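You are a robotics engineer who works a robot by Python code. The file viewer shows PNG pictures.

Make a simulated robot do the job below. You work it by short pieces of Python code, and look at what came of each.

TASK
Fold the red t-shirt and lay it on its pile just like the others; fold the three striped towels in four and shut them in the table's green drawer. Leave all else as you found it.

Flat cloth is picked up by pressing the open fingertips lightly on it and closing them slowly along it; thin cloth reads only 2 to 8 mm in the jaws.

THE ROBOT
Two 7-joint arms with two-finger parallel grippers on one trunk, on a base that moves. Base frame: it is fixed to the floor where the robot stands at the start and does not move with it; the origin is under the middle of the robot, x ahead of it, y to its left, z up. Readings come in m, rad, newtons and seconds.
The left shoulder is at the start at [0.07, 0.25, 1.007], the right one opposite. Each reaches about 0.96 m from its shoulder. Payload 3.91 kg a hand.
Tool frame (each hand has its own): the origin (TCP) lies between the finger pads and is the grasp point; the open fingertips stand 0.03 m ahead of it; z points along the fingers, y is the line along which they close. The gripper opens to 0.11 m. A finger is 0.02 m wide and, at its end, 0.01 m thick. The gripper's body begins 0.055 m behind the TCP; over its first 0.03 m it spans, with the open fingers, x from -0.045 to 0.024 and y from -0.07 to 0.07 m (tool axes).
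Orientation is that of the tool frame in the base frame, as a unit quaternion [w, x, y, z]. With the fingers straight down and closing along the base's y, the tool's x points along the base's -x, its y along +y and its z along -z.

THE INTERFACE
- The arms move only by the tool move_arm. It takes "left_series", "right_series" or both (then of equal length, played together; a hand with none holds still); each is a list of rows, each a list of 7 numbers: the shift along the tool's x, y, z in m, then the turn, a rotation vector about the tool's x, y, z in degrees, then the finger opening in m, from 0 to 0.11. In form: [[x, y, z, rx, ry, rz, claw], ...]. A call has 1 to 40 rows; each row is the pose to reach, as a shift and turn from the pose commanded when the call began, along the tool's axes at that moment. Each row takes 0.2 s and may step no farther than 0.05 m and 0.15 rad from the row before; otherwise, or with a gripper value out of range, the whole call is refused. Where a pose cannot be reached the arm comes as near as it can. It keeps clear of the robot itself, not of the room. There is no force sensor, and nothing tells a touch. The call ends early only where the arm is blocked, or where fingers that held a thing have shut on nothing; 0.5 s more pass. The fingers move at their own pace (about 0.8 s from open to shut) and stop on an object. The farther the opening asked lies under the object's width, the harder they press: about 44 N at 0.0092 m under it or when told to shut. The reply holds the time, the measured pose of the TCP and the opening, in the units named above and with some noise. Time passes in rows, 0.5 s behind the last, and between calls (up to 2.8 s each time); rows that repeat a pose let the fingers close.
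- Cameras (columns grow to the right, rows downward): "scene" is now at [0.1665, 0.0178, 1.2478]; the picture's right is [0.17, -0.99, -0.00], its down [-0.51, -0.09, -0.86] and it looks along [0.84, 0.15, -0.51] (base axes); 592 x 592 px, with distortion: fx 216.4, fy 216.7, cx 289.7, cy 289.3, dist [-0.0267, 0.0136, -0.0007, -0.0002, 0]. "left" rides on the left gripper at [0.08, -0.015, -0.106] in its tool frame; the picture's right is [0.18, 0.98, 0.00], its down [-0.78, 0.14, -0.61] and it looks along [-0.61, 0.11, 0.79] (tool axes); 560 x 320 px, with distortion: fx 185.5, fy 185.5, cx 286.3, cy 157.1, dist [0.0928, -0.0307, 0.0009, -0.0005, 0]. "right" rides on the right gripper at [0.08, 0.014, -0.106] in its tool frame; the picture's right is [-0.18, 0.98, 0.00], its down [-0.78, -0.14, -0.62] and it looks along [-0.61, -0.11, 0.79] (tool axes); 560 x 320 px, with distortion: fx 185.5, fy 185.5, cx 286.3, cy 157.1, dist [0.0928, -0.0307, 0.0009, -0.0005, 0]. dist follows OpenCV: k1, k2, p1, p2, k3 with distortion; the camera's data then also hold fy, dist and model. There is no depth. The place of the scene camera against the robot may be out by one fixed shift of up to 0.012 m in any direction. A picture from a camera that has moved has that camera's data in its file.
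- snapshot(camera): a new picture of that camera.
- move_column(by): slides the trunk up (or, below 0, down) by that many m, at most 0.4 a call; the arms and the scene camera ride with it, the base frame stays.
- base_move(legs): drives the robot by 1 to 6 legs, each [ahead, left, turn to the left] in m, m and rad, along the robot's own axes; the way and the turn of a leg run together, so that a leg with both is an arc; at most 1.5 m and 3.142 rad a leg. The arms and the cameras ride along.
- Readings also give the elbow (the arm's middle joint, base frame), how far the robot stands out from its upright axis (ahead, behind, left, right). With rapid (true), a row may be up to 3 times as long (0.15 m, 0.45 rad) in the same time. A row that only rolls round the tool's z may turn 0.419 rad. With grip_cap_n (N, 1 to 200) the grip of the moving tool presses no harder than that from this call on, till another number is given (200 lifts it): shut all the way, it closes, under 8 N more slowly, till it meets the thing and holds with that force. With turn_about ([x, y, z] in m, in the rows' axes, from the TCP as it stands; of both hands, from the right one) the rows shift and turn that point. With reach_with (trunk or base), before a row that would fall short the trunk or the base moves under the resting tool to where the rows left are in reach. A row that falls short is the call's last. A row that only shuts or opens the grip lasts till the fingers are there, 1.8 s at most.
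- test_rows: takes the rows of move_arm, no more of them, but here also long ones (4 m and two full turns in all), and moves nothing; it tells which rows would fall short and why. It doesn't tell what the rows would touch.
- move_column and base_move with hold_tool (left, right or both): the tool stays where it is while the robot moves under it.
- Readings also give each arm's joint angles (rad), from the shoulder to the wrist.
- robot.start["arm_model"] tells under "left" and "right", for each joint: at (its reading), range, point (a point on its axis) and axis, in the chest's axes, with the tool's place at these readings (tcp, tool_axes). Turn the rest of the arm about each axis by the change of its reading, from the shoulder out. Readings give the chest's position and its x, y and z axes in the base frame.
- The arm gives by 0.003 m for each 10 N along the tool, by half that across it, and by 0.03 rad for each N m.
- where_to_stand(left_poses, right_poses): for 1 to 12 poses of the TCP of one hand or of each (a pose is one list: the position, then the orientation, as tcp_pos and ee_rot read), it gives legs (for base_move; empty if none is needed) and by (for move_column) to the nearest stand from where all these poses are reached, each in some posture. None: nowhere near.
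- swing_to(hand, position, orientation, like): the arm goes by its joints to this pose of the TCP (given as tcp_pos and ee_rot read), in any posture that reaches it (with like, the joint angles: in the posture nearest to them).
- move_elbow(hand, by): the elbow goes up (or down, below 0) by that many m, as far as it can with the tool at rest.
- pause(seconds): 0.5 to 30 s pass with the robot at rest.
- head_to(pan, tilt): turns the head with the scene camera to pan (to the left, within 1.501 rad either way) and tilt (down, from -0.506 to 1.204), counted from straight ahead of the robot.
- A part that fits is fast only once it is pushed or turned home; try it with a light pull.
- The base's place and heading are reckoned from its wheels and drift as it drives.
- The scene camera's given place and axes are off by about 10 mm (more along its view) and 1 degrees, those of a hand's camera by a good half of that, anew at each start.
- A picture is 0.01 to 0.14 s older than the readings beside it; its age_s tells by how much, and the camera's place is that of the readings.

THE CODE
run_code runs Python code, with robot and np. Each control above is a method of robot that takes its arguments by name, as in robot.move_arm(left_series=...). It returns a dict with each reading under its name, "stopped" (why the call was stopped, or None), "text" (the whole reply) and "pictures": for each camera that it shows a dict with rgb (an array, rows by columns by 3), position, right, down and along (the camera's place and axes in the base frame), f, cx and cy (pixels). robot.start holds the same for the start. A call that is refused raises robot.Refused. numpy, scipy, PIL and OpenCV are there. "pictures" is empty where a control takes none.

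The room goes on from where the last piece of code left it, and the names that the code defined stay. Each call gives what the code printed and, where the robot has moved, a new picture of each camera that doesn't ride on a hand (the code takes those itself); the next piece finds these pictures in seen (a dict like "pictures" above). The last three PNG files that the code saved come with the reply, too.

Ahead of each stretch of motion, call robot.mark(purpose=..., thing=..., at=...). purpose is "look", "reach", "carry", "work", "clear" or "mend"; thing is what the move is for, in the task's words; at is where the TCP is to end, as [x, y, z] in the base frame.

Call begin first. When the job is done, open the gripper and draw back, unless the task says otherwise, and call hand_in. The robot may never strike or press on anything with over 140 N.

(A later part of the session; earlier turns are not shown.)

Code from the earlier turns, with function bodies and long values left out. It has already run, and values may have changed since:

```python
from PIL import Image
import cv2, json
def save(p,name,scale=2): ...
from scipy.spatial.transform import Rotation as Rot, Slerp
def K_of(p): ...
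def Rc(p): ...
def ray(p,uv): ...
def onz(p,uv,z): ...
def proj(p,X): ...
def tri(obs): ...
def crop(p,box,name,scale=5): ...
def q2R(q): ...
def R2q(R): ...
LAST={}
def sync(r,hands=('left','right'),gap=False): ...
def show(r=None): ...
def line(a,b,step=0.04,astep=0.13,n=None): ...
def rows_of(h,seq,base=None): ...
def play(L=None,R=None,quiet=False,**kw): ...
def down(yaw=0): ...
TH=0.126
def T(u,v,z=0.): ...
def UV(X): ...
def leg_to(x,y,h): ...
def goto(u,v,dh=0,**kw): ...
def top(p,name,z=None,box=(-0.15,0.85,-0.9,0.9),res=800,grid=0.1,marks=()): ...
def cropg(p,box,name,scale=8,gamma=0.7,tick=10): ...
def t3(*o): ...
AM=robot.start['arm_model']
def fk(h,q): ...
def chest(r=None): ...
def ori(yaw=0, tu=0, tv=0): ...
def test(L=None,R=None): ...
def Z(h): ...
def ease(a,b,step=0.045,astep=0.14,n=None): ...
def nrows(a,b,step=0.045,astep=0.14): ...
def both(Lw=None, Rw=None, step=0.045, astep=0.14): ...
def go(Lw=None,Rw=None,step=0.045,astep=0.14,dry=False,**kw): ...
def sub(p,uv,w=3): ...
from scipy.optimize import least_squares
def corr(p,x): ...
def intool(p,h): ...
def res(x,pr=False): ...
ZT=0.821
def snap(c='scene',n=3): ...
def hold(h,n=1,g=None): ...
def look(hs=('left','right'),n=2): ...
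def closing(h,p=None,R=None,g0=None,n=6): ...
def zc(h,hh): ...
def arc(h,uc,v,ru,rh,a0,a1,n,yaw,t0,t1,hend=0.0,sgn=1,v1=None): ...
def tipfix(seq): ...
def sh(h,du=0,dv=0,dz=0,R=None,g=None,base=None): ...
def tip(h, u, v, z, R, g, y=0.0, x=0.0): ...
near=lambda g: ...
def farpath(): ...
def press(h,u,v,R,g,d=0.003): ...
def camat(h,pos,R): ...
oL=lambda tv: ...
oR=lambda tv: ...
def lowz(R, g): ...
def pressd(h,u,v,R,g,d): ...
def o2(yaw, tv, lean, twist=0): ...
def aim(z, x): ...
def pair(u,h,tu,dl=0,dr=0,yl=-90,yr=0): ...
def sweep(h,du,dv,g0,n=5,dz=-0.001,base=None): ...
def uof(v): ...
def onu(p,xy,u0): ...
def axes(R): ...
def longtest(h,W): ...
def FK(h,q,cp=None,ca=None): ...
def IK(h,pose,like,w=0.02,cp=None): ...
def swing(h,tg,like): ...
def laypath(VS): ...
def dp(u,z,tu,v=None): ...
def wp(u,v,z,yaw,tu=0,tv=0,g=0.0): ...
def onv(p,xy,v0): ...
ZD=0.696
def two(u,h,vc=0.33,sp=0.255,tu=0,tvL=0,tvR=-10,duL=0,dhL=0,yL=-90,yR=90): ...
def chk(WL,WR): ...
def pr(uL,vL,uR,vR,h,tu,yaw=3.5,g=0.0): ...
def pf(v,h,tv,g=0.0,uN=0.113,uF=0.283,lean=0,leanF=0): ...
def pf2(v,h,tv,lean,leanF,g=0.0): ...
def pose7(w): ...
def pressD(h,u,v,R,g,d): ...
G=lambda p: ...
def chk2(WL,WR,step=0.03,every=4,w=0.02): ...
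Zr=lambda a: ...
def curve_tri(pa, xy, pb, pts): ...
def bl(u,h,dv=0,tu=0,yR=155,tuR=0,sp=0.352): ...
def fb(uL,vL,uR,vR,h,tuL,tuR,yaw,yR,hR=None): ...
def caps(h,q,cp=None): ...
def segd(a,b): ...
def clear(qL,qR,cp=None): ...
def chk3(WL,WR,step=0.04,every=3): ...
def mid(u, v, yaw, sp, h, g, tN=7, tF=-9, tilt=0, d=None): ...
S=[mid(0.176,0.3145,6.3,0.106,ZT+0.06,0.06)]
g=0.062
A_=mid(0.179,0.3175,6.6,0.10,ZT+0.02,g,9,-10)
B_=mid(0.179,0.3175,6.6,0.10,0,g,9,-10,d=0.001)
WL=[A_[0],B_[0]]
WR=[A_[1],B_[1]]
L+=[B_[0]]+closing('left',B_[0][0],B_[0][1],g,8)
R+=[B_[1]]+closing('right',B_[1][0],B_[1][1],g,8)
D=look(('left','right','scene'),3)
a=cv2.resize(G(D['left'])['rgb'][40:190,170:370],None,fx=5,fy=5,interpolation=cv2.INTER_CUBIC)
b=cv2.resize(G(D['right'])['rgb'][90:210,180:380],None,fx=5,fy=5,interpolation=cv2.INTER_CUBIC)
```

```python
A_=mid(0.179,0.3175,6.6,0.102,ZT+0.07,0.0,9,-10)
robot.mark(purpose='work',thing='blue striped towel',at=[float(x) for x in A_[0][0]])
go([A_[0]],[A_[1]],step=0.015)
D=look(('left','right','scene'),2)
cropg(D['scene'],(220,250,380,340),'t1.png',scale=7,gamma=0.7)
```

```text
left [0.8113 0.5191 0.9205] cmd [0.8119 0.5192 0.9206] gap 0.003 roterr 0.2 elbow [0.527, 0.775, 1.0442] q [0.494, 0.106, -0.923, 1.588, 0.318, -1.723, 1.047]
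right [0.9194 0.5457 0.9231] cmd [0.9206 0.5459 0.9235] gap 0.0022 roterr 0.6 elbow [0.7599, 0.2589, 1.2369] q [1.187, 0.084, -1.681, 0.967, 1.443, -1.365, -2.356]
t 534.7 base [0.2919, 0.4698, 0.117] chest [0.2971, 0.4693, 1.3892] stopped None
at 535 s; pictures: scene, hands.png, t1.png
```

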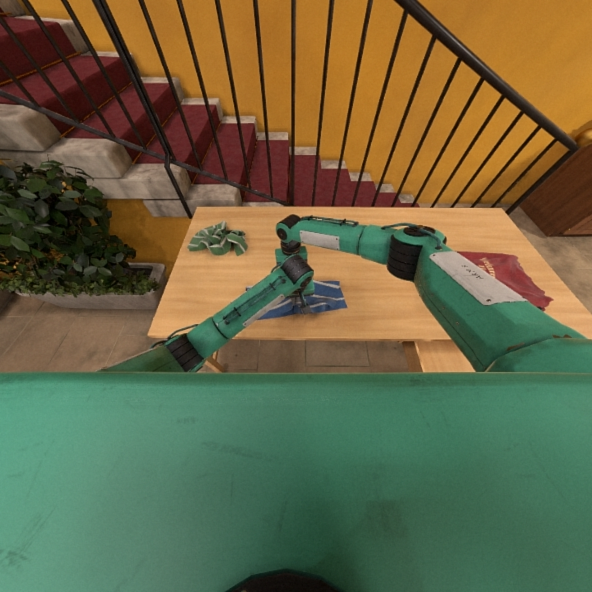

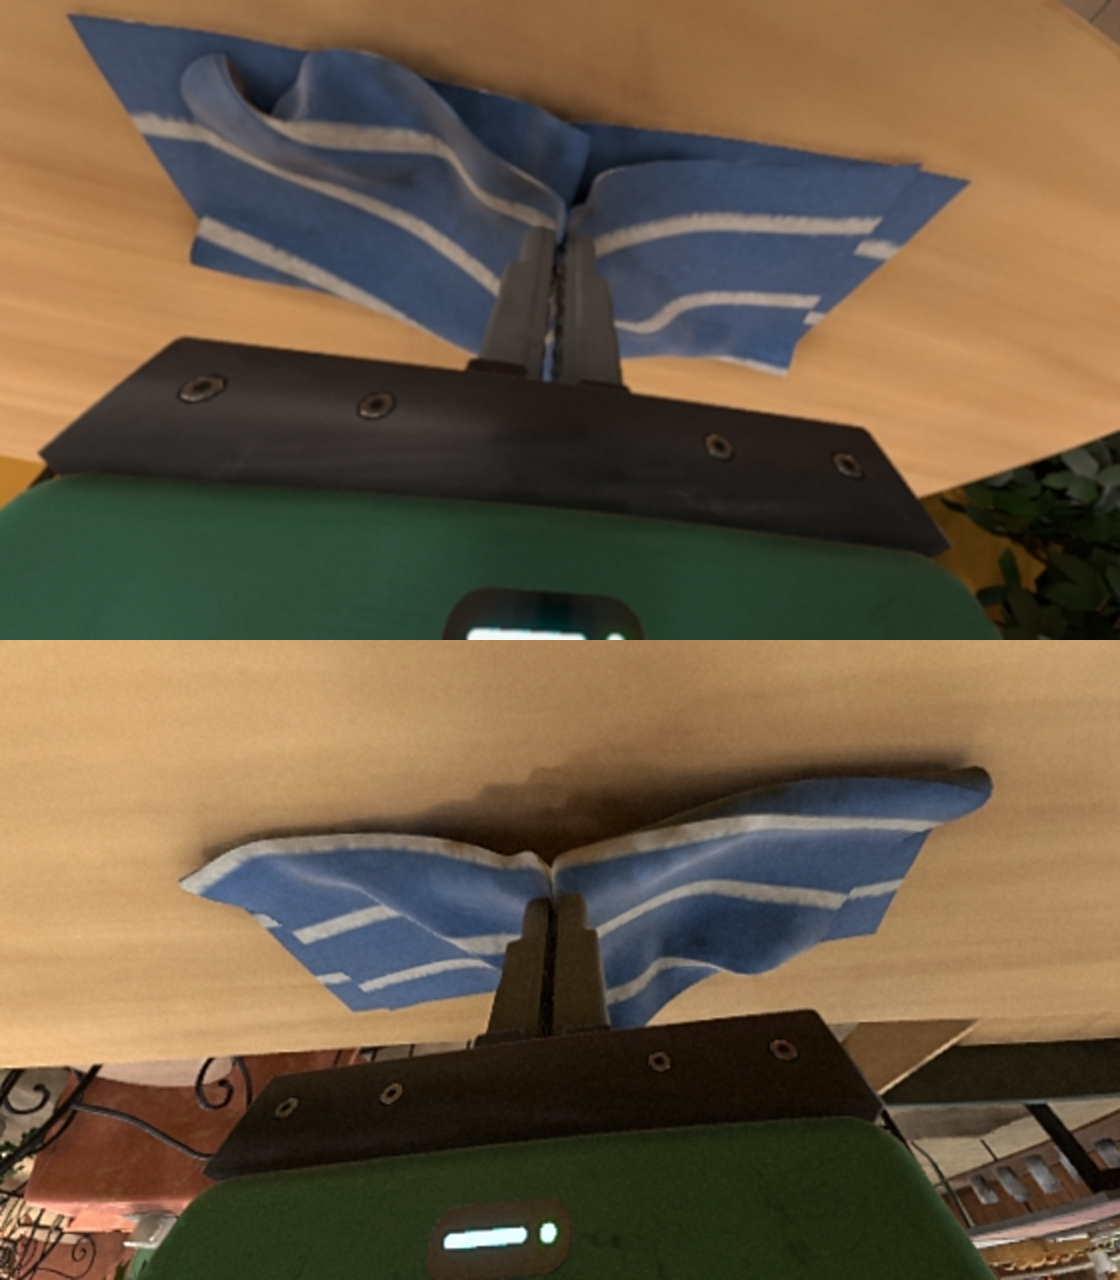

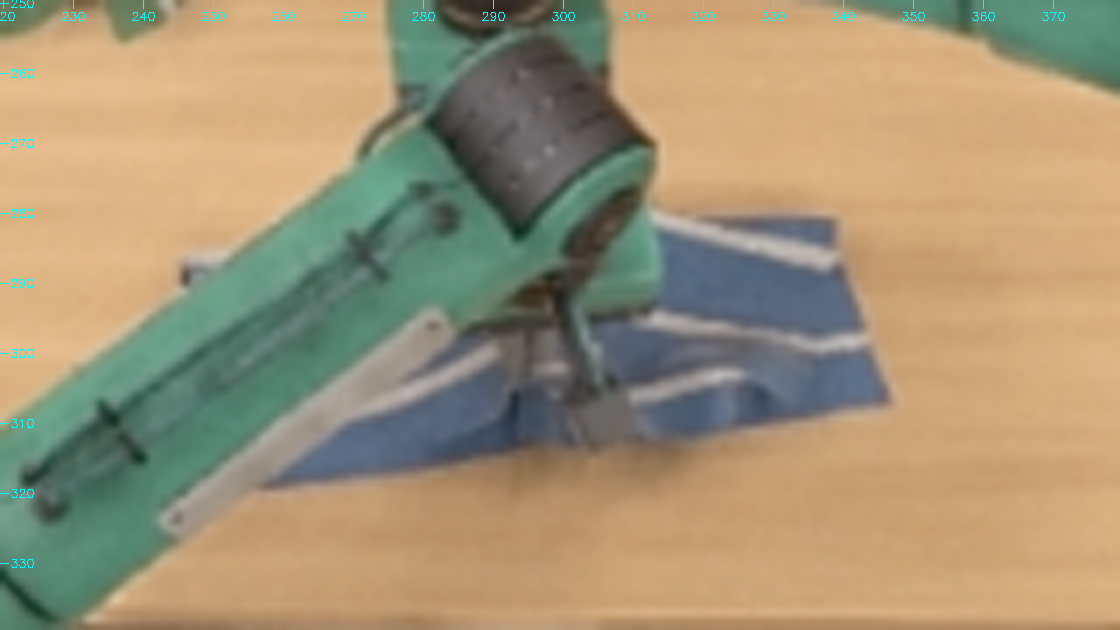

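```python
A_=mid(0.17,0.3175,6.6,0.104,ZT+0.25,0.0,9,-10)
chk3([A_[0]],[A_[1]])
robot.mark(purpose='work',thing='blue striped towel',at=[float(x) for x in A_[0][0]])
go([A_[0]],[A_[1]],step=0.022)
D=look(('left','right','scene'),1)
cropg(D['scene'],(220,210,380,340),'t1.png',scale=7,gamma=0.7)
```

```text
2 [ 0.58  0.08 -0.86  1.76  0.39 -1.98  1.08] 0.0 [ 1.32  0.16 -1.62  1.17  1.51 -1.5  -2.25] 0.0 (np.float64(0.029), 'wrist', 'fore2')
4 [ 0.87  0.19 -1.05  1.83  0.76 -1.99  1.36] 0.0 [ 1.41  0.19 -1.58  1.25  1.57 -1.59 -2.2 ] 0.0 (np.float64(0.027), 'wrist', 'fore2')
worst (np.float64(0.025), 'wrist', 'fore2')
left [0.802  0.5182 1.1006] cmd [0.802  0.5178 1.1006] gap 0.003 roterr 0.4 elbow [0.6262, 0.814, 1.1331] q [0.843, 0.176, -1.028, 1.852, 0.723, -2.012, 1.347]
right [0.9095 0.5455 1.1028] cmd [0.9126 0.545  1.1035] gap 0.0022 roterr 0.2 elbow [0.7861, 0.2159, 1.3258] q [1.412, 0.199, -1.578, 1.279, 1.571, -1.592, -2.18]
t 537.2 base [0.2919, 0.4698, 0.117] chest [0.2975, 0.4691, 1.3885] stopped None
at 538 s; pictures: scene, hands.png, t1.png
```

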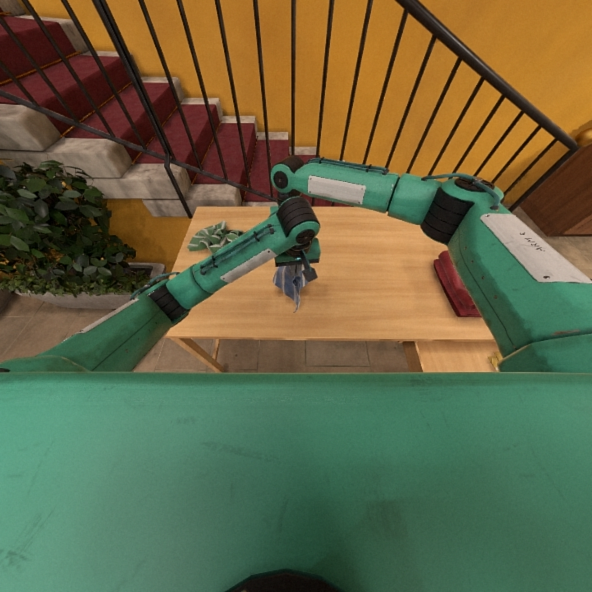

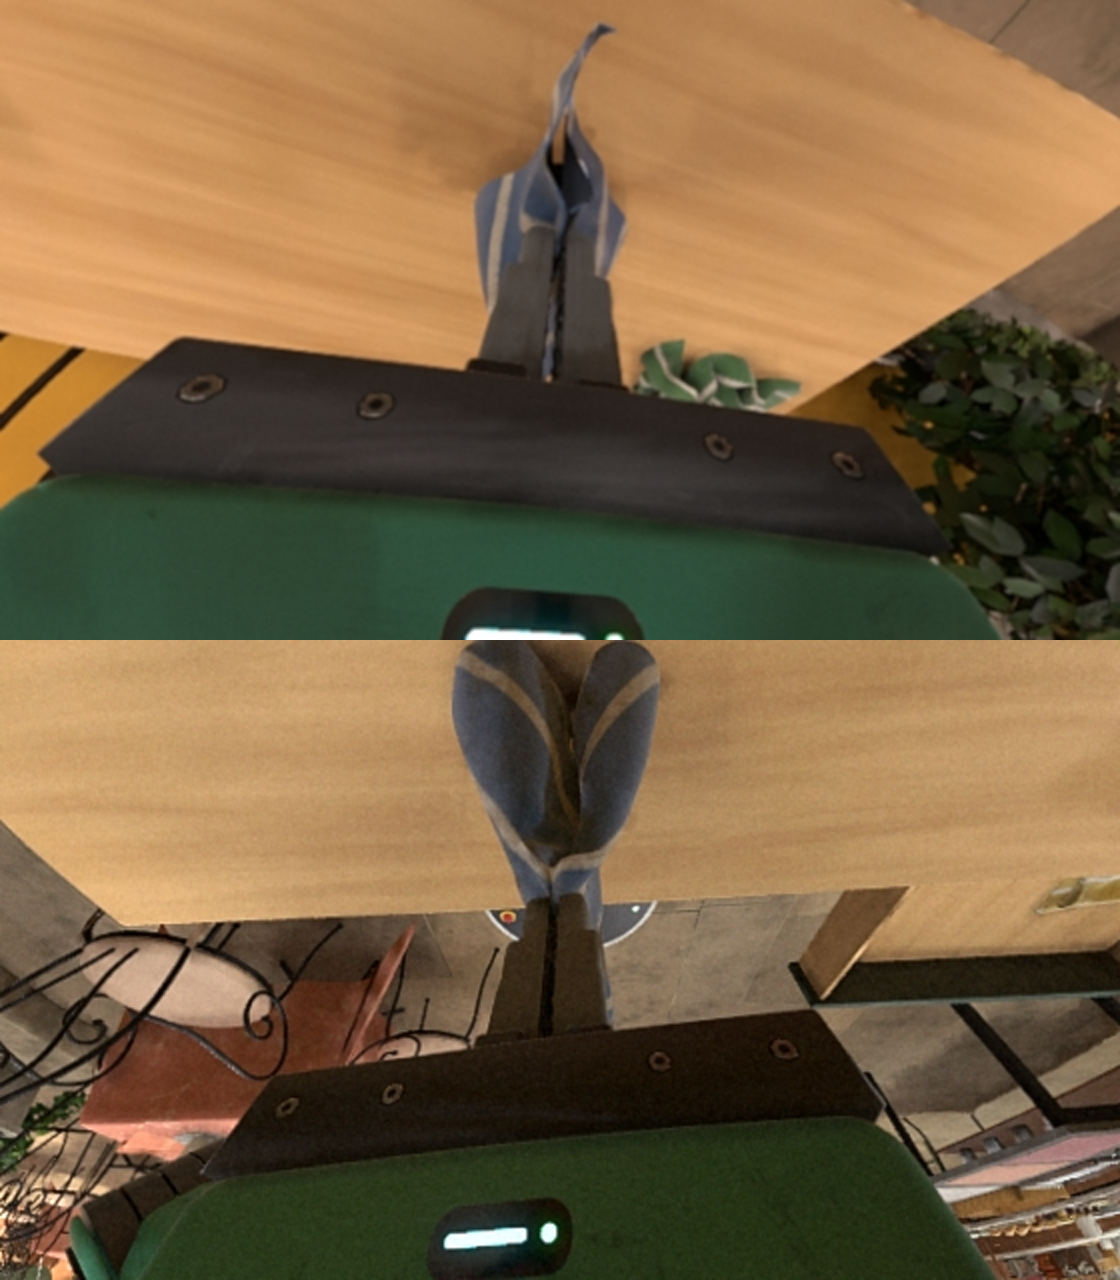

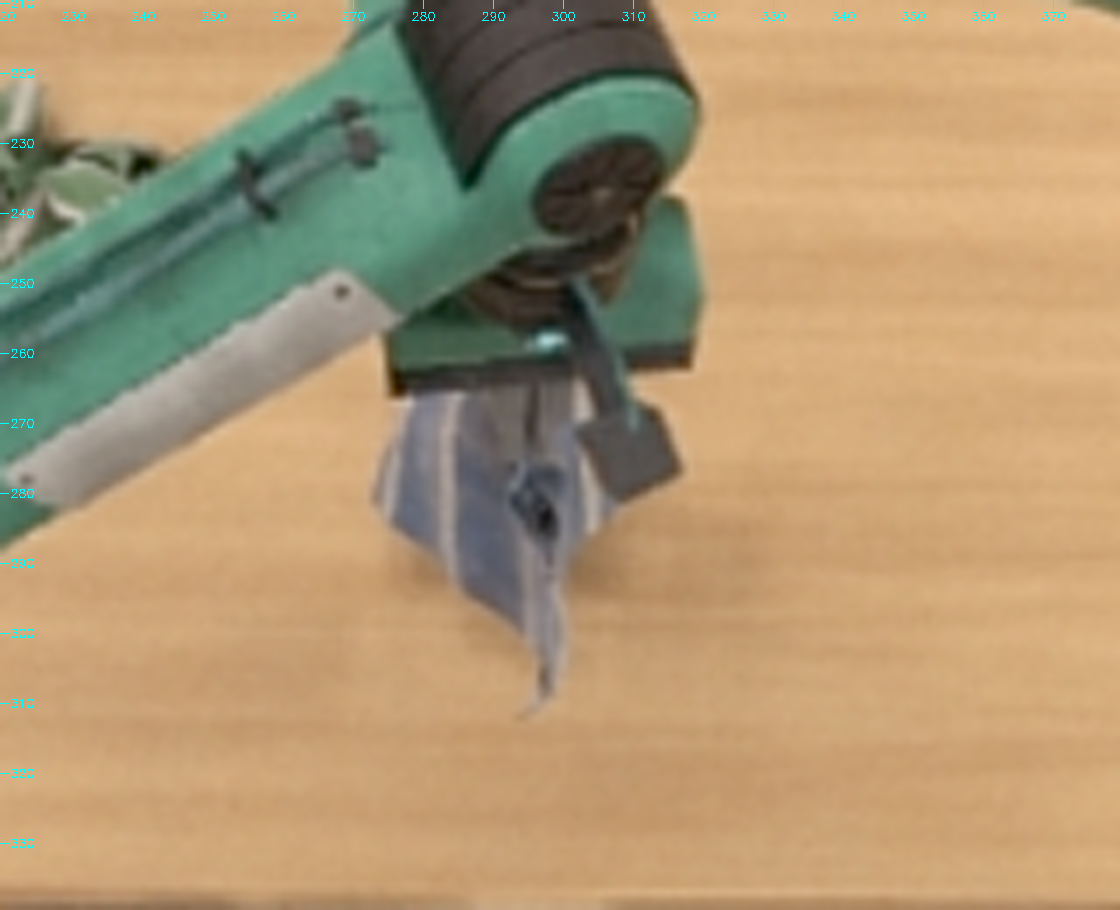

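```python
S=[mid(0.17+0.04*k,0.3175,6.6-96.6*k,0.105,ZT+0.25+0.01*k,0.0,9+1*k,-10) for k in (0.2,0.4,0.6,0.8,1)]
WL,WR=[s[0] for s in S],[s[1] for s in S]
chk3(WL,WR); r=go(WL,WR,dry=True)
if 'every' in r['text']:
    robot.mark(purpose='carry',thing='blue striped towel',at=[float(x) for x in WL[-1][0]])
    go(WL,WR,astep=0.12)
    D=look(('left','right','scene'),1)
    cropg(D['scene'],(230,200,370,320),'t1.png',scale=8,gamma=0.7)
```

```text
2 [ 0.88  0.26 -1.05  1.87  0.82 -1.92  1.02] 0.0 [ 1.4   0.25 -1.55  1.28  1.58 -1.56 -1.9 ] 0.0 (np.float64(0.03), 'wrist', 'wrist')
5 [ 0.92  0.34 -1.06  1.85  0.91 -1.82  0.66] 0.0 [ 1.39  0.32 -1.53  1.34  1.58 -1.51 -1.58] 0.0 (np.float64(0.037), 'wrist', 'wrist')
8 [ 0.97  0.39 -1.07  1.8   1.01 -1.74  0.28] 0.0 [ 1.38  0.39 -1.52  1.42  1.56 -1.46 -1.23] 0.0 (np.float64(0.04), 'back', 'back')
11 [ 1.02  0.4  -1.08  1.71  1.1  -1.69 -0.11] 0.0 [ 1.37  0.45 -1.51  1.51  1.53 -1.42 -0.86] 0.0 (np.float64(0.04), 'back', 'back')
14 [ 1.07  0.39 -1.1   1.59  1.19 -1.67 -0.52] 0.0 [ 1.36  0.49 -1.51  1.6   1.47 -1.38 -0.48] 0.0 (np.float64(0.041), 'back', 'back')
worst (np.float64(0.027), 'wrist', 'wrist')
every row is in reach
left [0.8892 0.5924 1.111 ] cmd [0.8895 0.5936 1.1105] gap 0.003 roterr 0.3 elbow [0.655, 0.9142, 1.248] q [1.164, 0.429, -1.232, 1.607, 1.276, -1.581, -0.473]
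right [0.9026 0.4795 1.1137] cmd [0.904  0.4791 1.1135] gap 0.0021 roterr 0.3 elbow [0.764, 0.1029, 1.319] q [1.372, 0.487, -1.515, 1.618, 1.464, -1.386, -0.459]
t 541.9 base [0.2919, 0.4698, 0.117] chest [0.2982, 0.4689, 1.389] stopped None
at 543 s; pictures: scene, hands.png, t1.png
```

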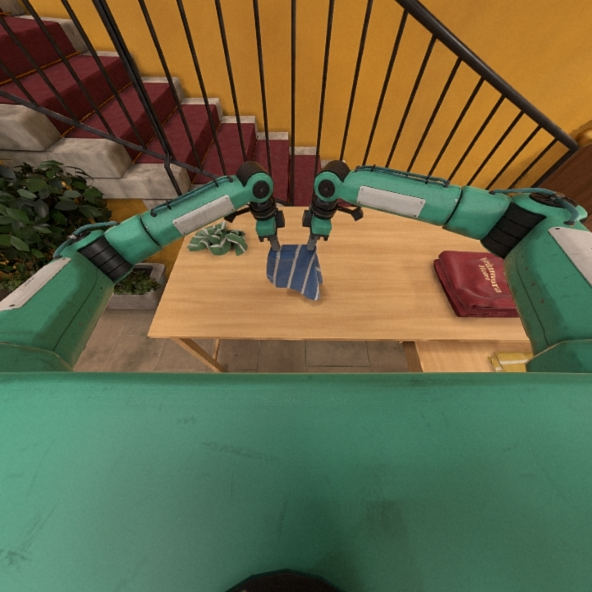

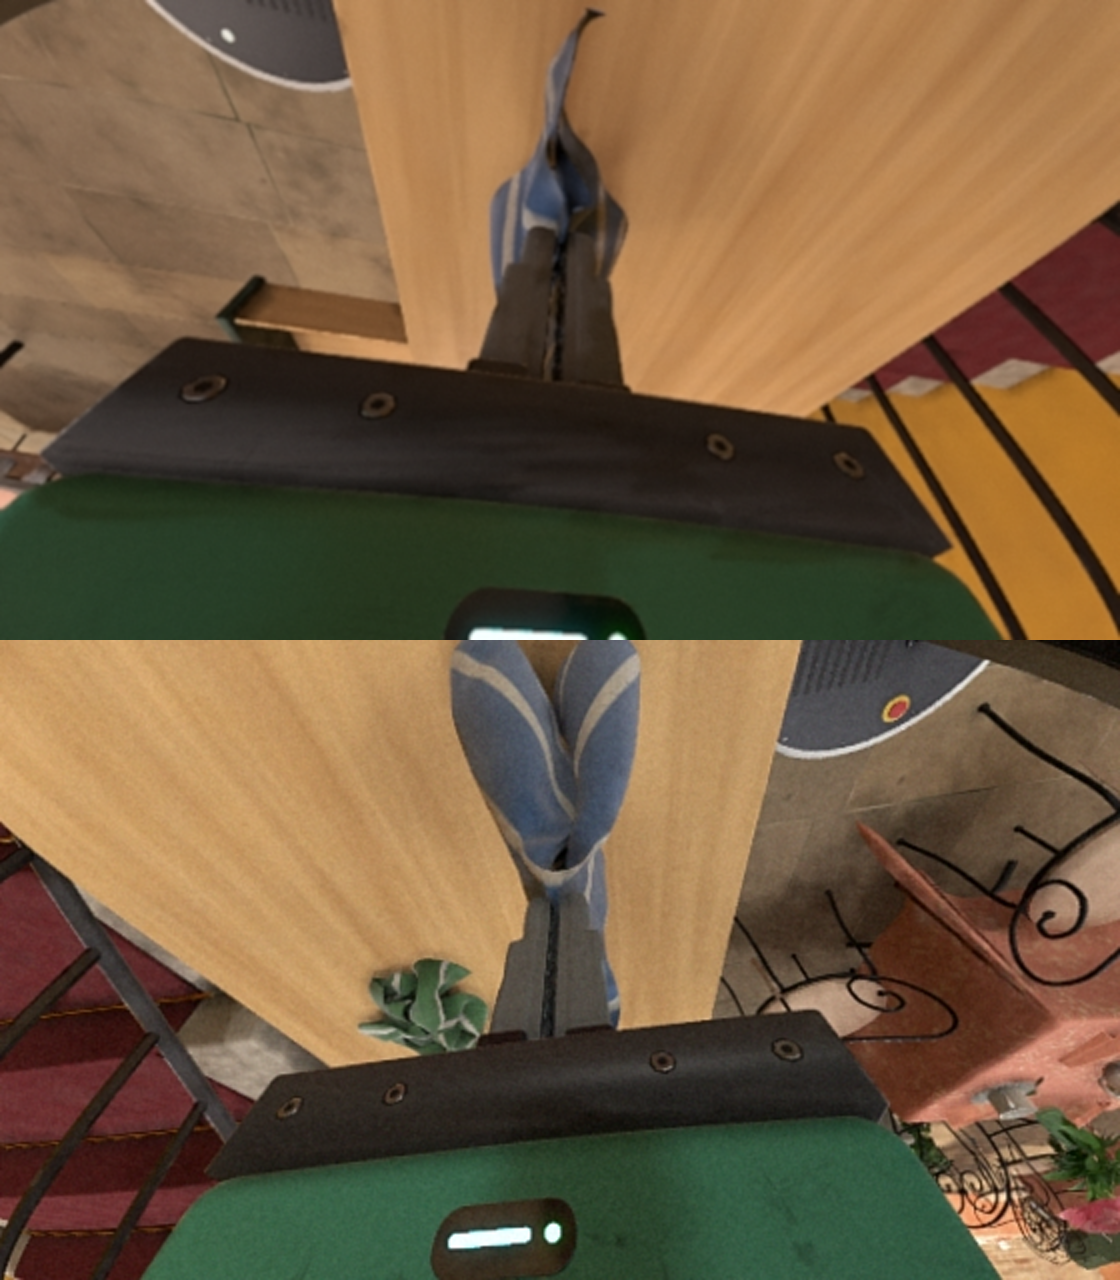

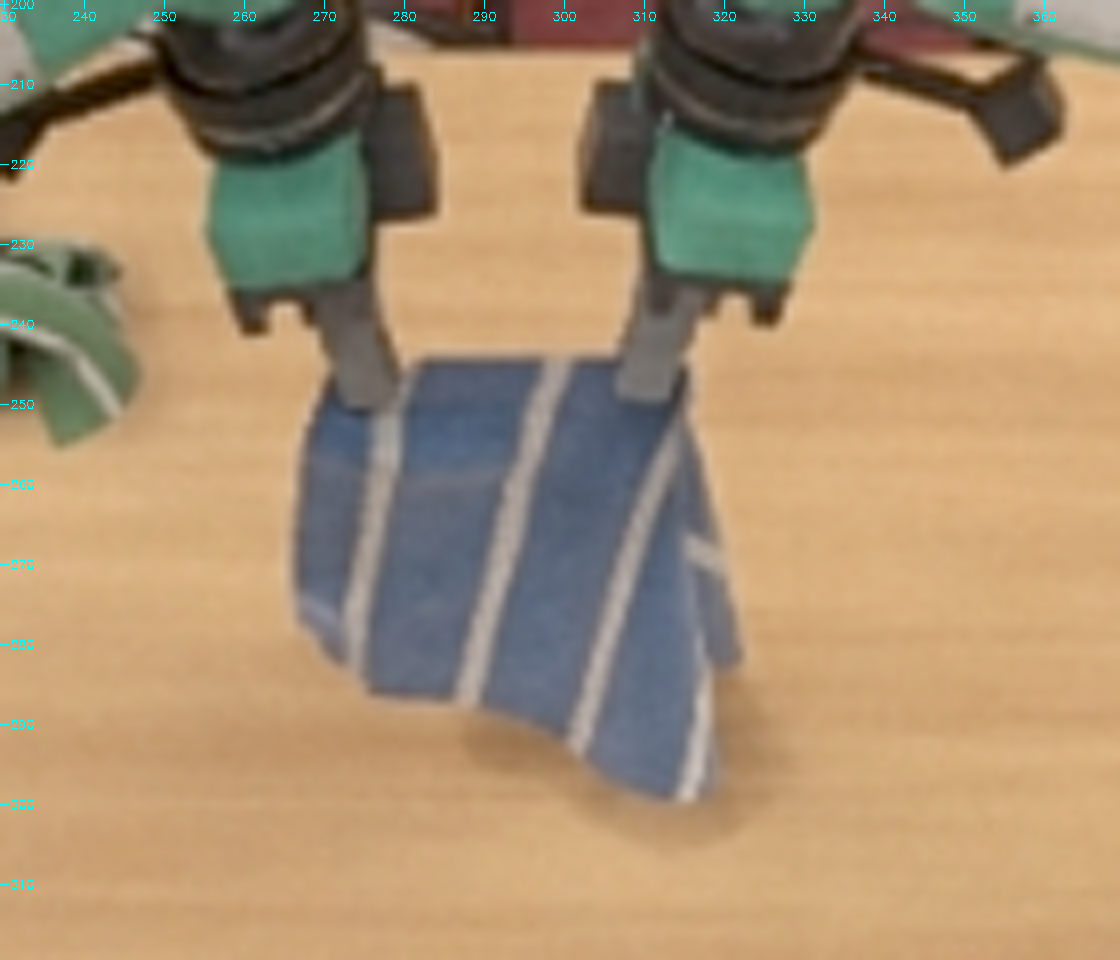

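```python
def tl(a,hF=0.31,sp=0.105,g=0.0,tvF=None,dz=0):
    F=np.array([0.19,0.275,ZT+hF]); a_=np.radians(a)
    N=F+sp*np.array([0,np.cos(a_),-np.sin(a_)])+dz*np.array([0,-np.sin(a_),-np.cos(a_)])
    return tip('left',*N,ori(-90,0,-10-a),g),tip('right',*F,ori(90,0,10-0.6*a if tvF is None else tvF),0.0)
S=[tl(20,0.29),tl(40,0.31)]
WL,WR=[s[0] for s in S],[s[1] for s in S]
chk3(WL,WR); r=go(WL,WR,dry=True)
if 'every' in r['text']:
    robot.mark(purpose='mend',thing='blue striped towel',at=[float(x) for x in WL[-1][0]])
    go(WL,WR,astep=0.1)
    D=look(('left','right','scene'),1)
    cropg(D['scene'],(230,200,370,320),'t1.png',scale=8,gamma=0.7)
    cropg(D['left'],(220,0,340,150),'t2.png',scale=7,gamma=0.55)
```

```text
2 [ 0.99  0.57 -1.09  1.71  1.4  -1.32 -0.6 ] 0.0 [ 1.47  0.39 -1.57  1.62  1.46 -1.57 -0.34] 0.0 (np.float64(0.056), 'back', 'back')
5 [ 0.8   0.59 -0.95  1.66  1.58 -1.09 -0.85] 0.0 [ 1.54  0.28 -1.63  1.55  1.47 -1.73 -0.31] 0.0 (np.float64(0.07), 'fing', 'fing')
worst (np.float64(0.044), 'back', 'back')
every row is in reach
left [0.869  0.595  1.0829] cmd [0.8692 0.5943 1.0828] gap 0.003 roterr 0.5 elbow [0.5571, 0.9659, 1.1621] q [0.805, 0.6, -0.96, 1.677, 1.583, -1.08, -0.836]
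right [0.8794 0.5001 1.1628] cmd [0.8813 0.4989 1.1631] gap 0.0021 roterr 0.4 elbow [0.789, 0.184, 1.3729] q [1.534, 0.283, -1.621, 1.569, 1.459, -1.747, -0.297]
t 545.2 base [0.2919, 0.4698, 0.117] chest [0.2975, 0.4706, 1.3886] stopped None
at 546 s; pictures: scene, hands.png, t1.png, t2.png
```

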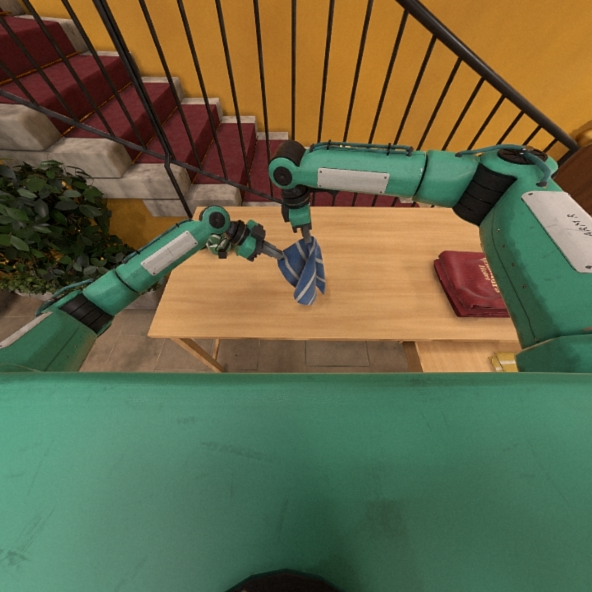

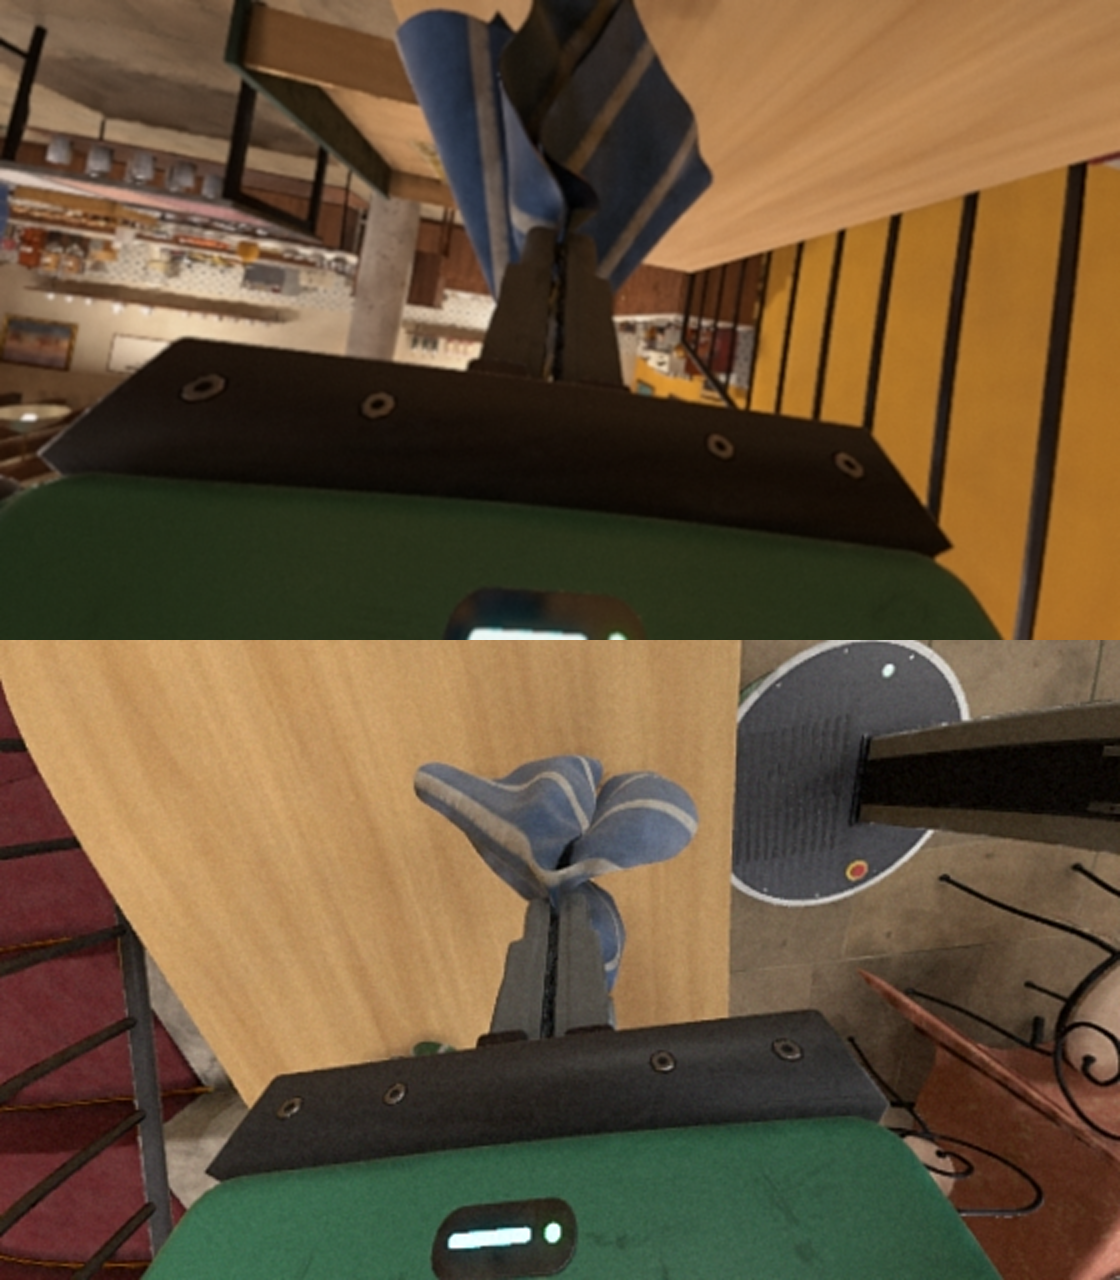

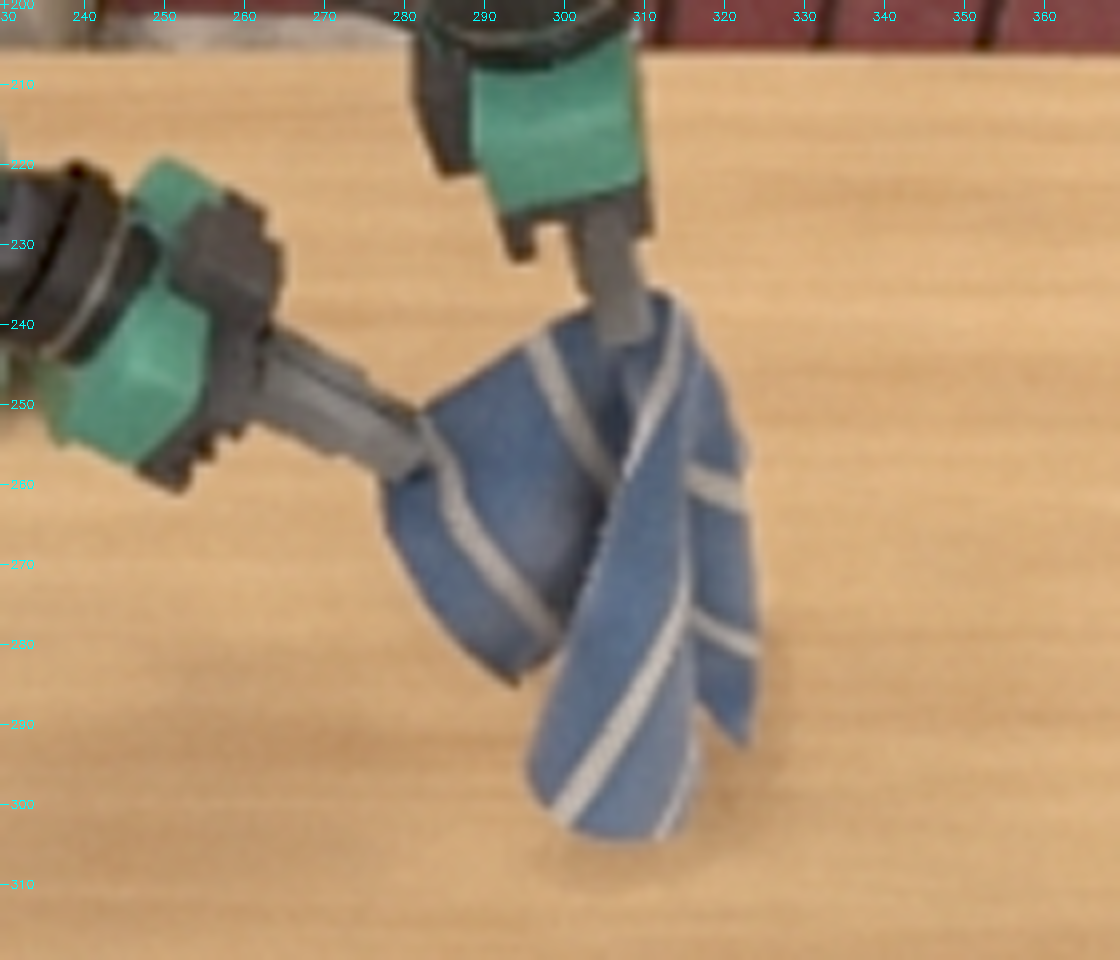

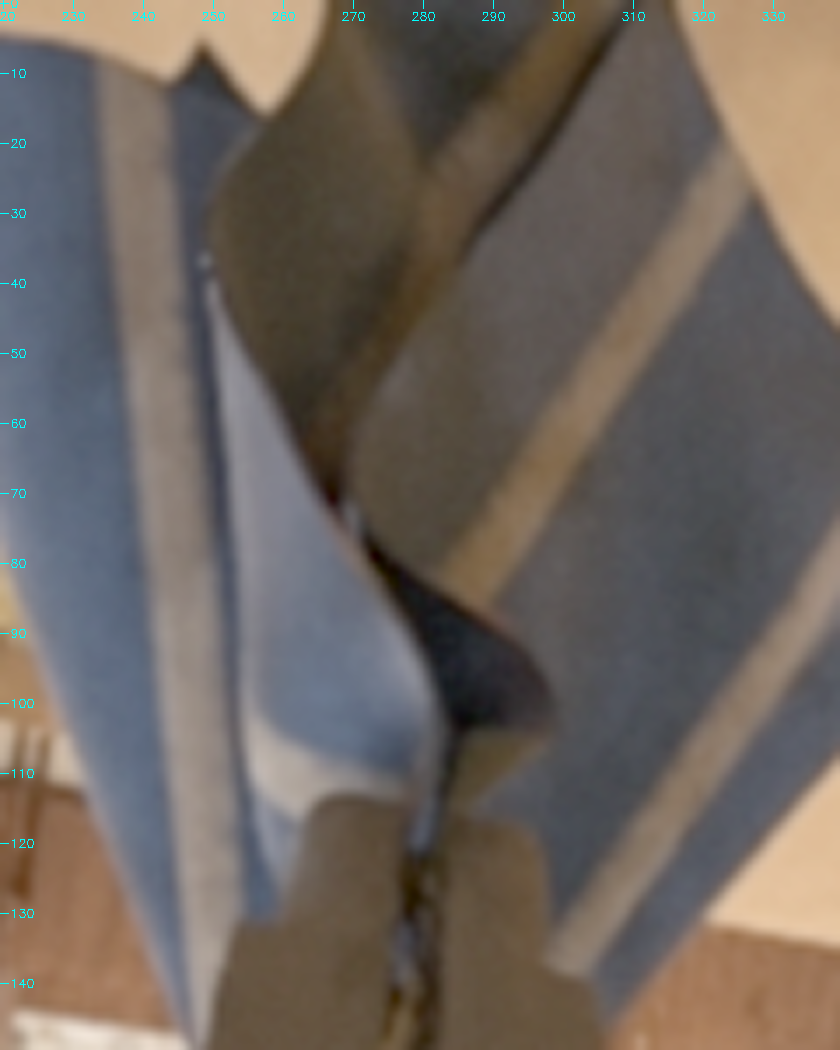

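```python
def IK2(h,pose,like,cp,ca,w=0.02):
    rg=np.array(AM[h]['range'])
    def f(q):
        p,R,_=FK(h,q,cp,ca)
        return np.r_[(p-pose[0])*10,(R.inv()*pose[1]).as_rotvec()*2,w*(q-like)]
    s_=least_squares(f,np.clip(like,rg[:,0]+0.03,rg[:,1]-0.03),bounds=(rg[:,0]+0.02,rg[:,1]-0.02))
    return s_.x,np.linalg.norm(s_.fun[:6])
def caps(h,q,cp=None,ca=None):
    p,R,J=FK(h,q,cp,ca); J=[np.array(j) for j in J]
    z=R.apply([0,0,1]); f=J[5]-J[4]; f/=np.linalg.norm(f); a6=np.cross(f,z); n=np.linalg.norm(a6); a6=a6/n if n>1e-6 else R.apply([1,0,0])
    A=lambda v:p+R.apply(v)
    return {'up':(J[1],J[3],0.07),'fore':(J[3],J[4],0.06),'fore2':(J[4],J[5],0.048),'wrist':(J[5]-0.025*a6,J[5]+0.025*a6,0.052),'neck':(J[5],A([0,0,-0.12]),0.042),
            'body':(A([0,-0.045,-0.088]),A([0,0.045,-0.088]),0.036),'back':(A([-0.028,0,-0.07]),A([-0.028,0,-0.09]),0.022),'cam':(A([0.08,-0.015,-0.115]),A([0.08,0.015,-0.115]),0.026),'fing':(A([0,0,0.025]),A([0,0,-0.055]),0.02)}
def clear(qL,qR,cp=None,ca=None):
    A,B=caps('left',qL,cp,ca),caps('right',qR,cp,ca)
    return min((round(float(segd(A[i],B[j])),3),i,j) for i in A for j in B)
def study(S,u,v,dh,z,qL=None,qR=None):
    cp=T(u,v,z); ca=Rot.from_euler('z',TH+dh).as_matrix().T
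    qL=np.array([1.16,0.43,-1.23,1.6,1.28,-1.58,0.5]) if qL is None else qL; qR=np.array([1.37,0.6,-1.5,1.6,1.46,-1.39,0.8]) if qR is None else qR
    for l,r_ in S:
        qL,eL=IK2('left',l,qL,cp,ca); qR,eR=IK2('right',r_,qR,cp,ca)
        print(qL.round(2),round(eL,2),qR.round(2),round(eR,2),clear(qL,qR,cp,ca))
def av(v,h,tv,uF=-0.065,sp=0.185,tF=3,tN=8):
    return tip('left',uF,v,ZD+h,ori(0,0,tv)*ori(0,0,0).inv()*ori(0,tF,0),0.0),tip('right',uF-sp,v,ZD+h,ori(0,0,tv)*ori(0,0,0).inv()*ori(0,tN,0),0.0)
S=[av(-0.09,0.33,0),av(-0.25,0.24,5),av(-0.42,0.14,10),av(-0.54,0.115,12),av(-0.44,0.10,-15),av(-0.345,0.02,-35)]
for b in ((-0.62,-0.25,0,1.25),(-0.62,-0.15,-0.3,1.25),(-0.5,0.0,-0.7,1.25),(-0.35,0.12,-1.2,1.25)):
    print(b); study(S,*b)
```

```text
(-0.62, -0.25, 0, 1.25)
[ 1.23  0.65 -1.15  1.88  1.32 -1.83  1.14] 0.0 [ 1.5  -0.1  -1.54  1.86  1.39 -1.68  1.95] 0.0 (0.04, 'cam', 'back')
[ 1.18  0.25 -1.34  1.63  1.13 -1.79  1.3 ] 0.0 [ 1.37  0.37 -1.69  2.25  1.14 -1.5   1.91] 0.0 (0.04, 'cam', 'back')
[ 1.12 -0.24 -1.49  1.02  1.   -1.65  1.25] 0.0 [ 1.23  0.94 -1.89  2.34  0.85 -1.13  1.57] 0.0 (0.04, 'cam', 'back')
[ 1.12 -0.38 -1.57  0.87  1.03 -1.42  1.28] 0.58 [ 1.22  1.28 -1.96  2.27  0.94 -0.87  1.19] 0.0 (0.032, 'cam', 'back')
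[ 1.03 -0.05 -1.47  1.2   1.06 -1.23  1.24] 0.0 [ 1.2   0.67 -1.97  2.21  0.83 -1.55  1.69] 0.0 (0.04, 'cam', 'back')
[ 0.8   0.26 -1.37  1.32  1.19 -0.83  0.91] 0.0 [ 1.04  0.18 -2.01  1.74  0.91 -1.82  1.76] 0.0 (0.04, 'cam', 'back')
(-0.62, -0.15, -0.3, 1.25)
[ 1.18  0.83 -1.11  2.04  1.36 -1.83  1.42] 0.0 [ 1.51 -0.13 -1.54  1.93  1.39 -1.65  1.74] 0.0 (0.04, 'cam', 'back')
[ 1.16  0.39 -1.3   1.7   1.15 -1.8   1.52] 0.0 [ 1.38  0.37 -1.68  2.19  1.18 -1.44  1.56] 0.0 (0.04, 'cam', 'back')
[ 1.14 -0.11 -1.43  1.    1.04 -1.66  1.4 ] 0.0 [ 1.26  0.85 -1.81  2.14  1.08 -1.08  1.11] 0.0 (0.04, 'cam', 'back')
[ 1.19 -0.38 -1.57  0.59  1.14 -1.41  1.31] 0.41 [ 1.25  1.08 -1.82  2.    1.27 -0.92  0.69] 0.0 (0.031, 'cam', 'back')
[ 1.08  0.08 -1.48  1.22  1.08 -1.18  1.46] 0.0 [ 1.22  0.64 -1.9   2.08  0.83 -1.48  1.29] 0.0 (0.04, 'cam', 'back')
[ 0.84  0.41 -1.44  1.41  1.05 -0.71  1.29] 0.0 [ 1.04  0.17 -2.02  1.73  0.75 -1.79  1.47] 0.0 (0.04, 'cam', 'back')
(-0.5, 0.0, -0.7, 1.25)
[ 1.14  0.9  -1.11  2.4   1.43 -1.86  2.11] 0.0 [ 1.5  -0.05 -1.55  2.28  1.4  -1.64  1.62] 0.0 (0.04, 'cam', 'back')
[ 1.14  0.48 -1.32  1.91  1.22 -1.83  2.04] 0.0 [ 1.38  0.51 -1.71  2.32  1.2  -1.38  1.15] 0.0 (0.04, 'cam', 'back')
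[ 1.14  0.02 -1.43  1.12  1.12 -1.68  1.78] 0.0 [ 1.27  0.85 -1.77  2.02  1.28 -1.07  0.52] 0.0 (0.04, 'cam', 'back')
[ 1.22 -0.38 -1.57  0.37  1.25 -1.45  1.48] 0.24 [ 1.24  0.92 -1.72  1.73  1.51 -1.04  0.09] 0.0 (0.037, 'cam', 'back')
[ 1.08  0.2  -1.51  1.37  0.97 -1.21  1.92] 0.0 [ 1.14  0.73 -1.78  2.05  0.75 -1.38  0.78] 0.0 (0.04, 'cam', 'back')
[ 0.76  0.51 -1.46  1.65  0.52 -0.79  2.06] 0.0 [ 0.95  0.35 -1.97  1.89  0.38 -1.75  1.08] 0.0 (0.04, 'cam', 'back')
(-0.35, 0.12, -1.2, 1.25)
[ 1.27  0.81 -1.29  2.49  1.6  -1.85  2.87] 0.32 [ 1.5   0.15 -1.54  2.49  1.42 -1.57  1.13] 0.01 (0.044, 'cam', 'back')
[ 1.21  0.64 -1.43  2.07  1.33 -1.73  2.6 ] 0.0 [ 1.38  0.56 -1.67  2.23  1.33 -1.35  0.48] 0.0 (0.04, 'cam', 'back')
[ 1.19  0.29 -1.49  1.29  1.29 -1.61  2.21] 0.0 [ 1.25  0.6  -1.65  1.68  1.47 -1.22 -0.13] 0.0 (0.04, 'cam', 'back')
[ 1.24 -0.2  -1.48  0.27  1.31 -1.52  1.69] 0.0 [ 1.23  0.49 -1.59  1.2   1.61 -1.28 -0.51] 0.0 (0.04, 'cam', 'back')
[ 1.01  0.41 -1.42  1.52  0.85 -1.31  2.35] 0.0 [ 1.1   0.59 -1.63  1.81  0.83 -1.25  0.13] 0.0 (0.04, 'cam', 'back')
[ 0.68  0.61 -1.45  1.8   0.2  -1.04  2.66] 0.0 [ 0.87  0.47 -1.82  1.88  0.15 -1.45  0.49] 0.0 (0.04, 'cam', 'back')
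at 546 s; pictures: none, as the robot has not moved
```

```python
def tL(u,v,h,R,g=0.0): return tip('left',u,v,ZT+h,R,g)
def tR(u,v,h,R,g=0.0): return tip('right',u,v,ZT+h,R,g)
WL=[tL(0.19,0.378,0.32,ori(-90,0,-14)),tL(0.19,0.355,0.385,ori(-90,0,0)),tL(0.19,0.355,0.385,ori(-90,0,0)),tL(0.19,0.365,0.41,ori(-75,4,0))]
WR=[tR(0.19,0.275,0.305,ori(90,0,16)),tR(0.19,0.278,0.315,ori(90,0,42)),tR(0.19,0.272,0.32,ori(90,0,44),0.04),tR(0.19,0.19,0.33,ori(90,0,55),0.045)]
WL+=[tL(0.19,0.37,0.42,ori(y,8,tv)) for y,tv in((-35,-4),(5,-9),(45,-15),(85,-20))]
WR+=[tR(0.19,0.19-0.06*k,0.33-0.10*k,ori(90,0,55+30*k),0.045) for k in (0.25,0.5,0.75,1)]
chk3(WL,WR); r=go(WL,WR,dry=True)
```

```text
2 [ 1.05  0.55 -1.09  1.72  1.41 -1.38 -0.55] 0.0 [ 1.45  0.44 -1.51  1.66  1.49 -1.52 -0.37] 0.0 (0.054, 'back', 'back')
5 [ 1.25  0.45 -1.19  1.69  1.38 -1.67 -0.4 ] 0.0 [ 1.33  0.58 -1.39  1.72  1.56 -1.3  -0.49] 0.0 (0.059, 'back', 'back')
8 [ 1.39  0.33 -1.23  1.61  1.4  -1.86 -0.33] 0.0 [ 1.17  0.69 -1.25  1.74  1.72 -1.08 -0.69] 0.0 (0.065, 'fing', 'fing')
11 [ 1.4   0.34 -1.21  1.65  1.38 -1.87 -0.15] 0.0 [ 1.06  0.83 -1.13  1.73  1.92 -1.05 -0.92] 0.0 (0.126, 'fing', 'fing')
14 [ 1.4   0.36 -1.17  1.69  1.36 -1.87  0.18] 0.0 [ 0.96  0.89 -1.05  1.7   2.06 -1.04 -1.09] 0.0 (0.167, 'fing', 'fing')
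17 [ 1.37  0.38 -1.13  1.73  1.33 -1.86  0.53] 0.0 [ 0.9   0.89 -1.02  1.67  2.12 -1.03 -1.19] 0.0 (0.184, 'fing', 'fing')
20 [ 1.34  0.39 -1.09  1.75  1.31 -1.86  0.87] 0.0 [ 0.84  0.89 -0.98  1.63  2.19 -1.04 -1.29] 0.0 (0.199, 'fing', 'fing')
23 [ 1.3   0.4  -1.04  1.76  1.3  -1.85  1.2 ] 0.0 [ 0.78  0.88 -0.95  1.59  2.26 -1.05 -1.38] 0.0 (0.213, 'fing', 'fing')
26 [ 1.26  0.4  -0.99  1.77  1.29 -1.84  1.54] 0.0 [ 0.72  0.86 -0.91  1.54  2.32 -1.07 -1.47] 0.0 (0.226, 'fing', 'fing')
29 [ 1.21  0.4  -0.93  1.79  1.27 -1.83  1.87] 0.0 [ 0.68  0.85 -0.88  1.48  2.38 -1.11 -1.56] 0.0 (0.24, 'fing', 'fing')
32 [ 1.17  0.4  -0.88  1.8   1.26 -1.83  2.2 ] 0.0 [ 0.63  0.82 -0.85  1.42  2.44 -1.15 -1.64] 0.0 (0.254, 'fing', 'fing')
35 [ 1.13  0.39 -0.82  1.81  1.25 -1.82  2.53] 0.0 [ 0.6   0.79 -0.82  1.36  2.49 -1.2  -1.71] 0.0 (0.267, 'fing', 'fing')
36 [ 1.11  0.39 -0.8   1.82  1.24 -1.82  2.64] 0.0 [ 0.59  0.78 -0.81  1.33  2.51 -1.22 -1.74] 0.0 (0.272, 'fing', 'fing')
worst (0.054, 'back', 'back')
every row is in reach
at 547 s; pictures: scene
```

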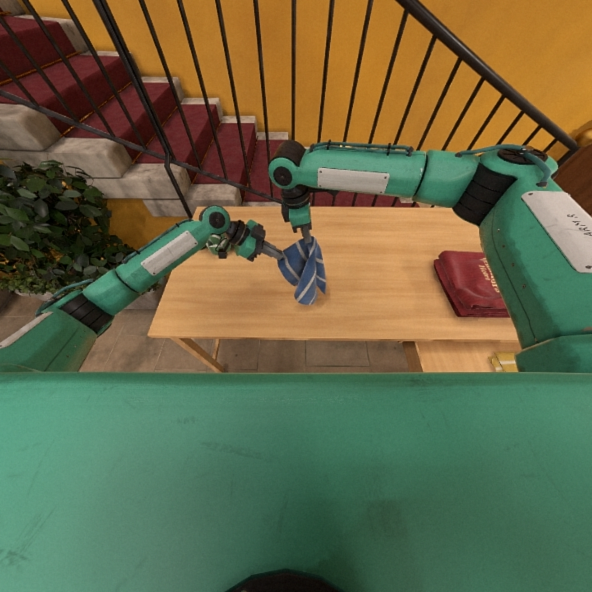

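```python
robot.mark(purpose='mend',thing='blue striped towel',at=[float(x) for x in WL[-1][0]])
L,R=both(WL,WR,0.04,0.14)
# let the right fingers open before that hand leaves
i=[k for k,w in enumerate(R) if w[2]>0.039][0]
L=L[:i+1]+[L[i]]*2+L[i+1:]; R=R[:i+1]+[R[i]]*2+R[i+1:]
play(L,R)
D=look(('left','right','scene'),1)
cropg(D['scene'],(210,180,370,320),'t1.png',scale=7,gamma=0.7)
```

```text
left [0.8643 0.5954 1.2689] cmd [0.865  0.5956 1.2689] gap 0.0029 roterr 0.4 elbow [0.6511, 0.951, 1.3061] q [1.306, 0.529, -1.073, 1.833, 1.412, -1.597, 2.697]
right [0.904  0.3184 1.0565] cmd [0.9042 0.3182 1.0566] gap 0.0461 roterr 0.3 elbow [0.596, -0.023, 1.1549] q [0.59, 0.792, -0.827, 1.354, 2.512, -1.201, -1.74]
t 556.0 base [0.2919, 0.4698, 0.117] chest [0.2974, 0.4682, 1.3893] stopped None
at 557 s; pictures: scene, hands.png, t1.png
```

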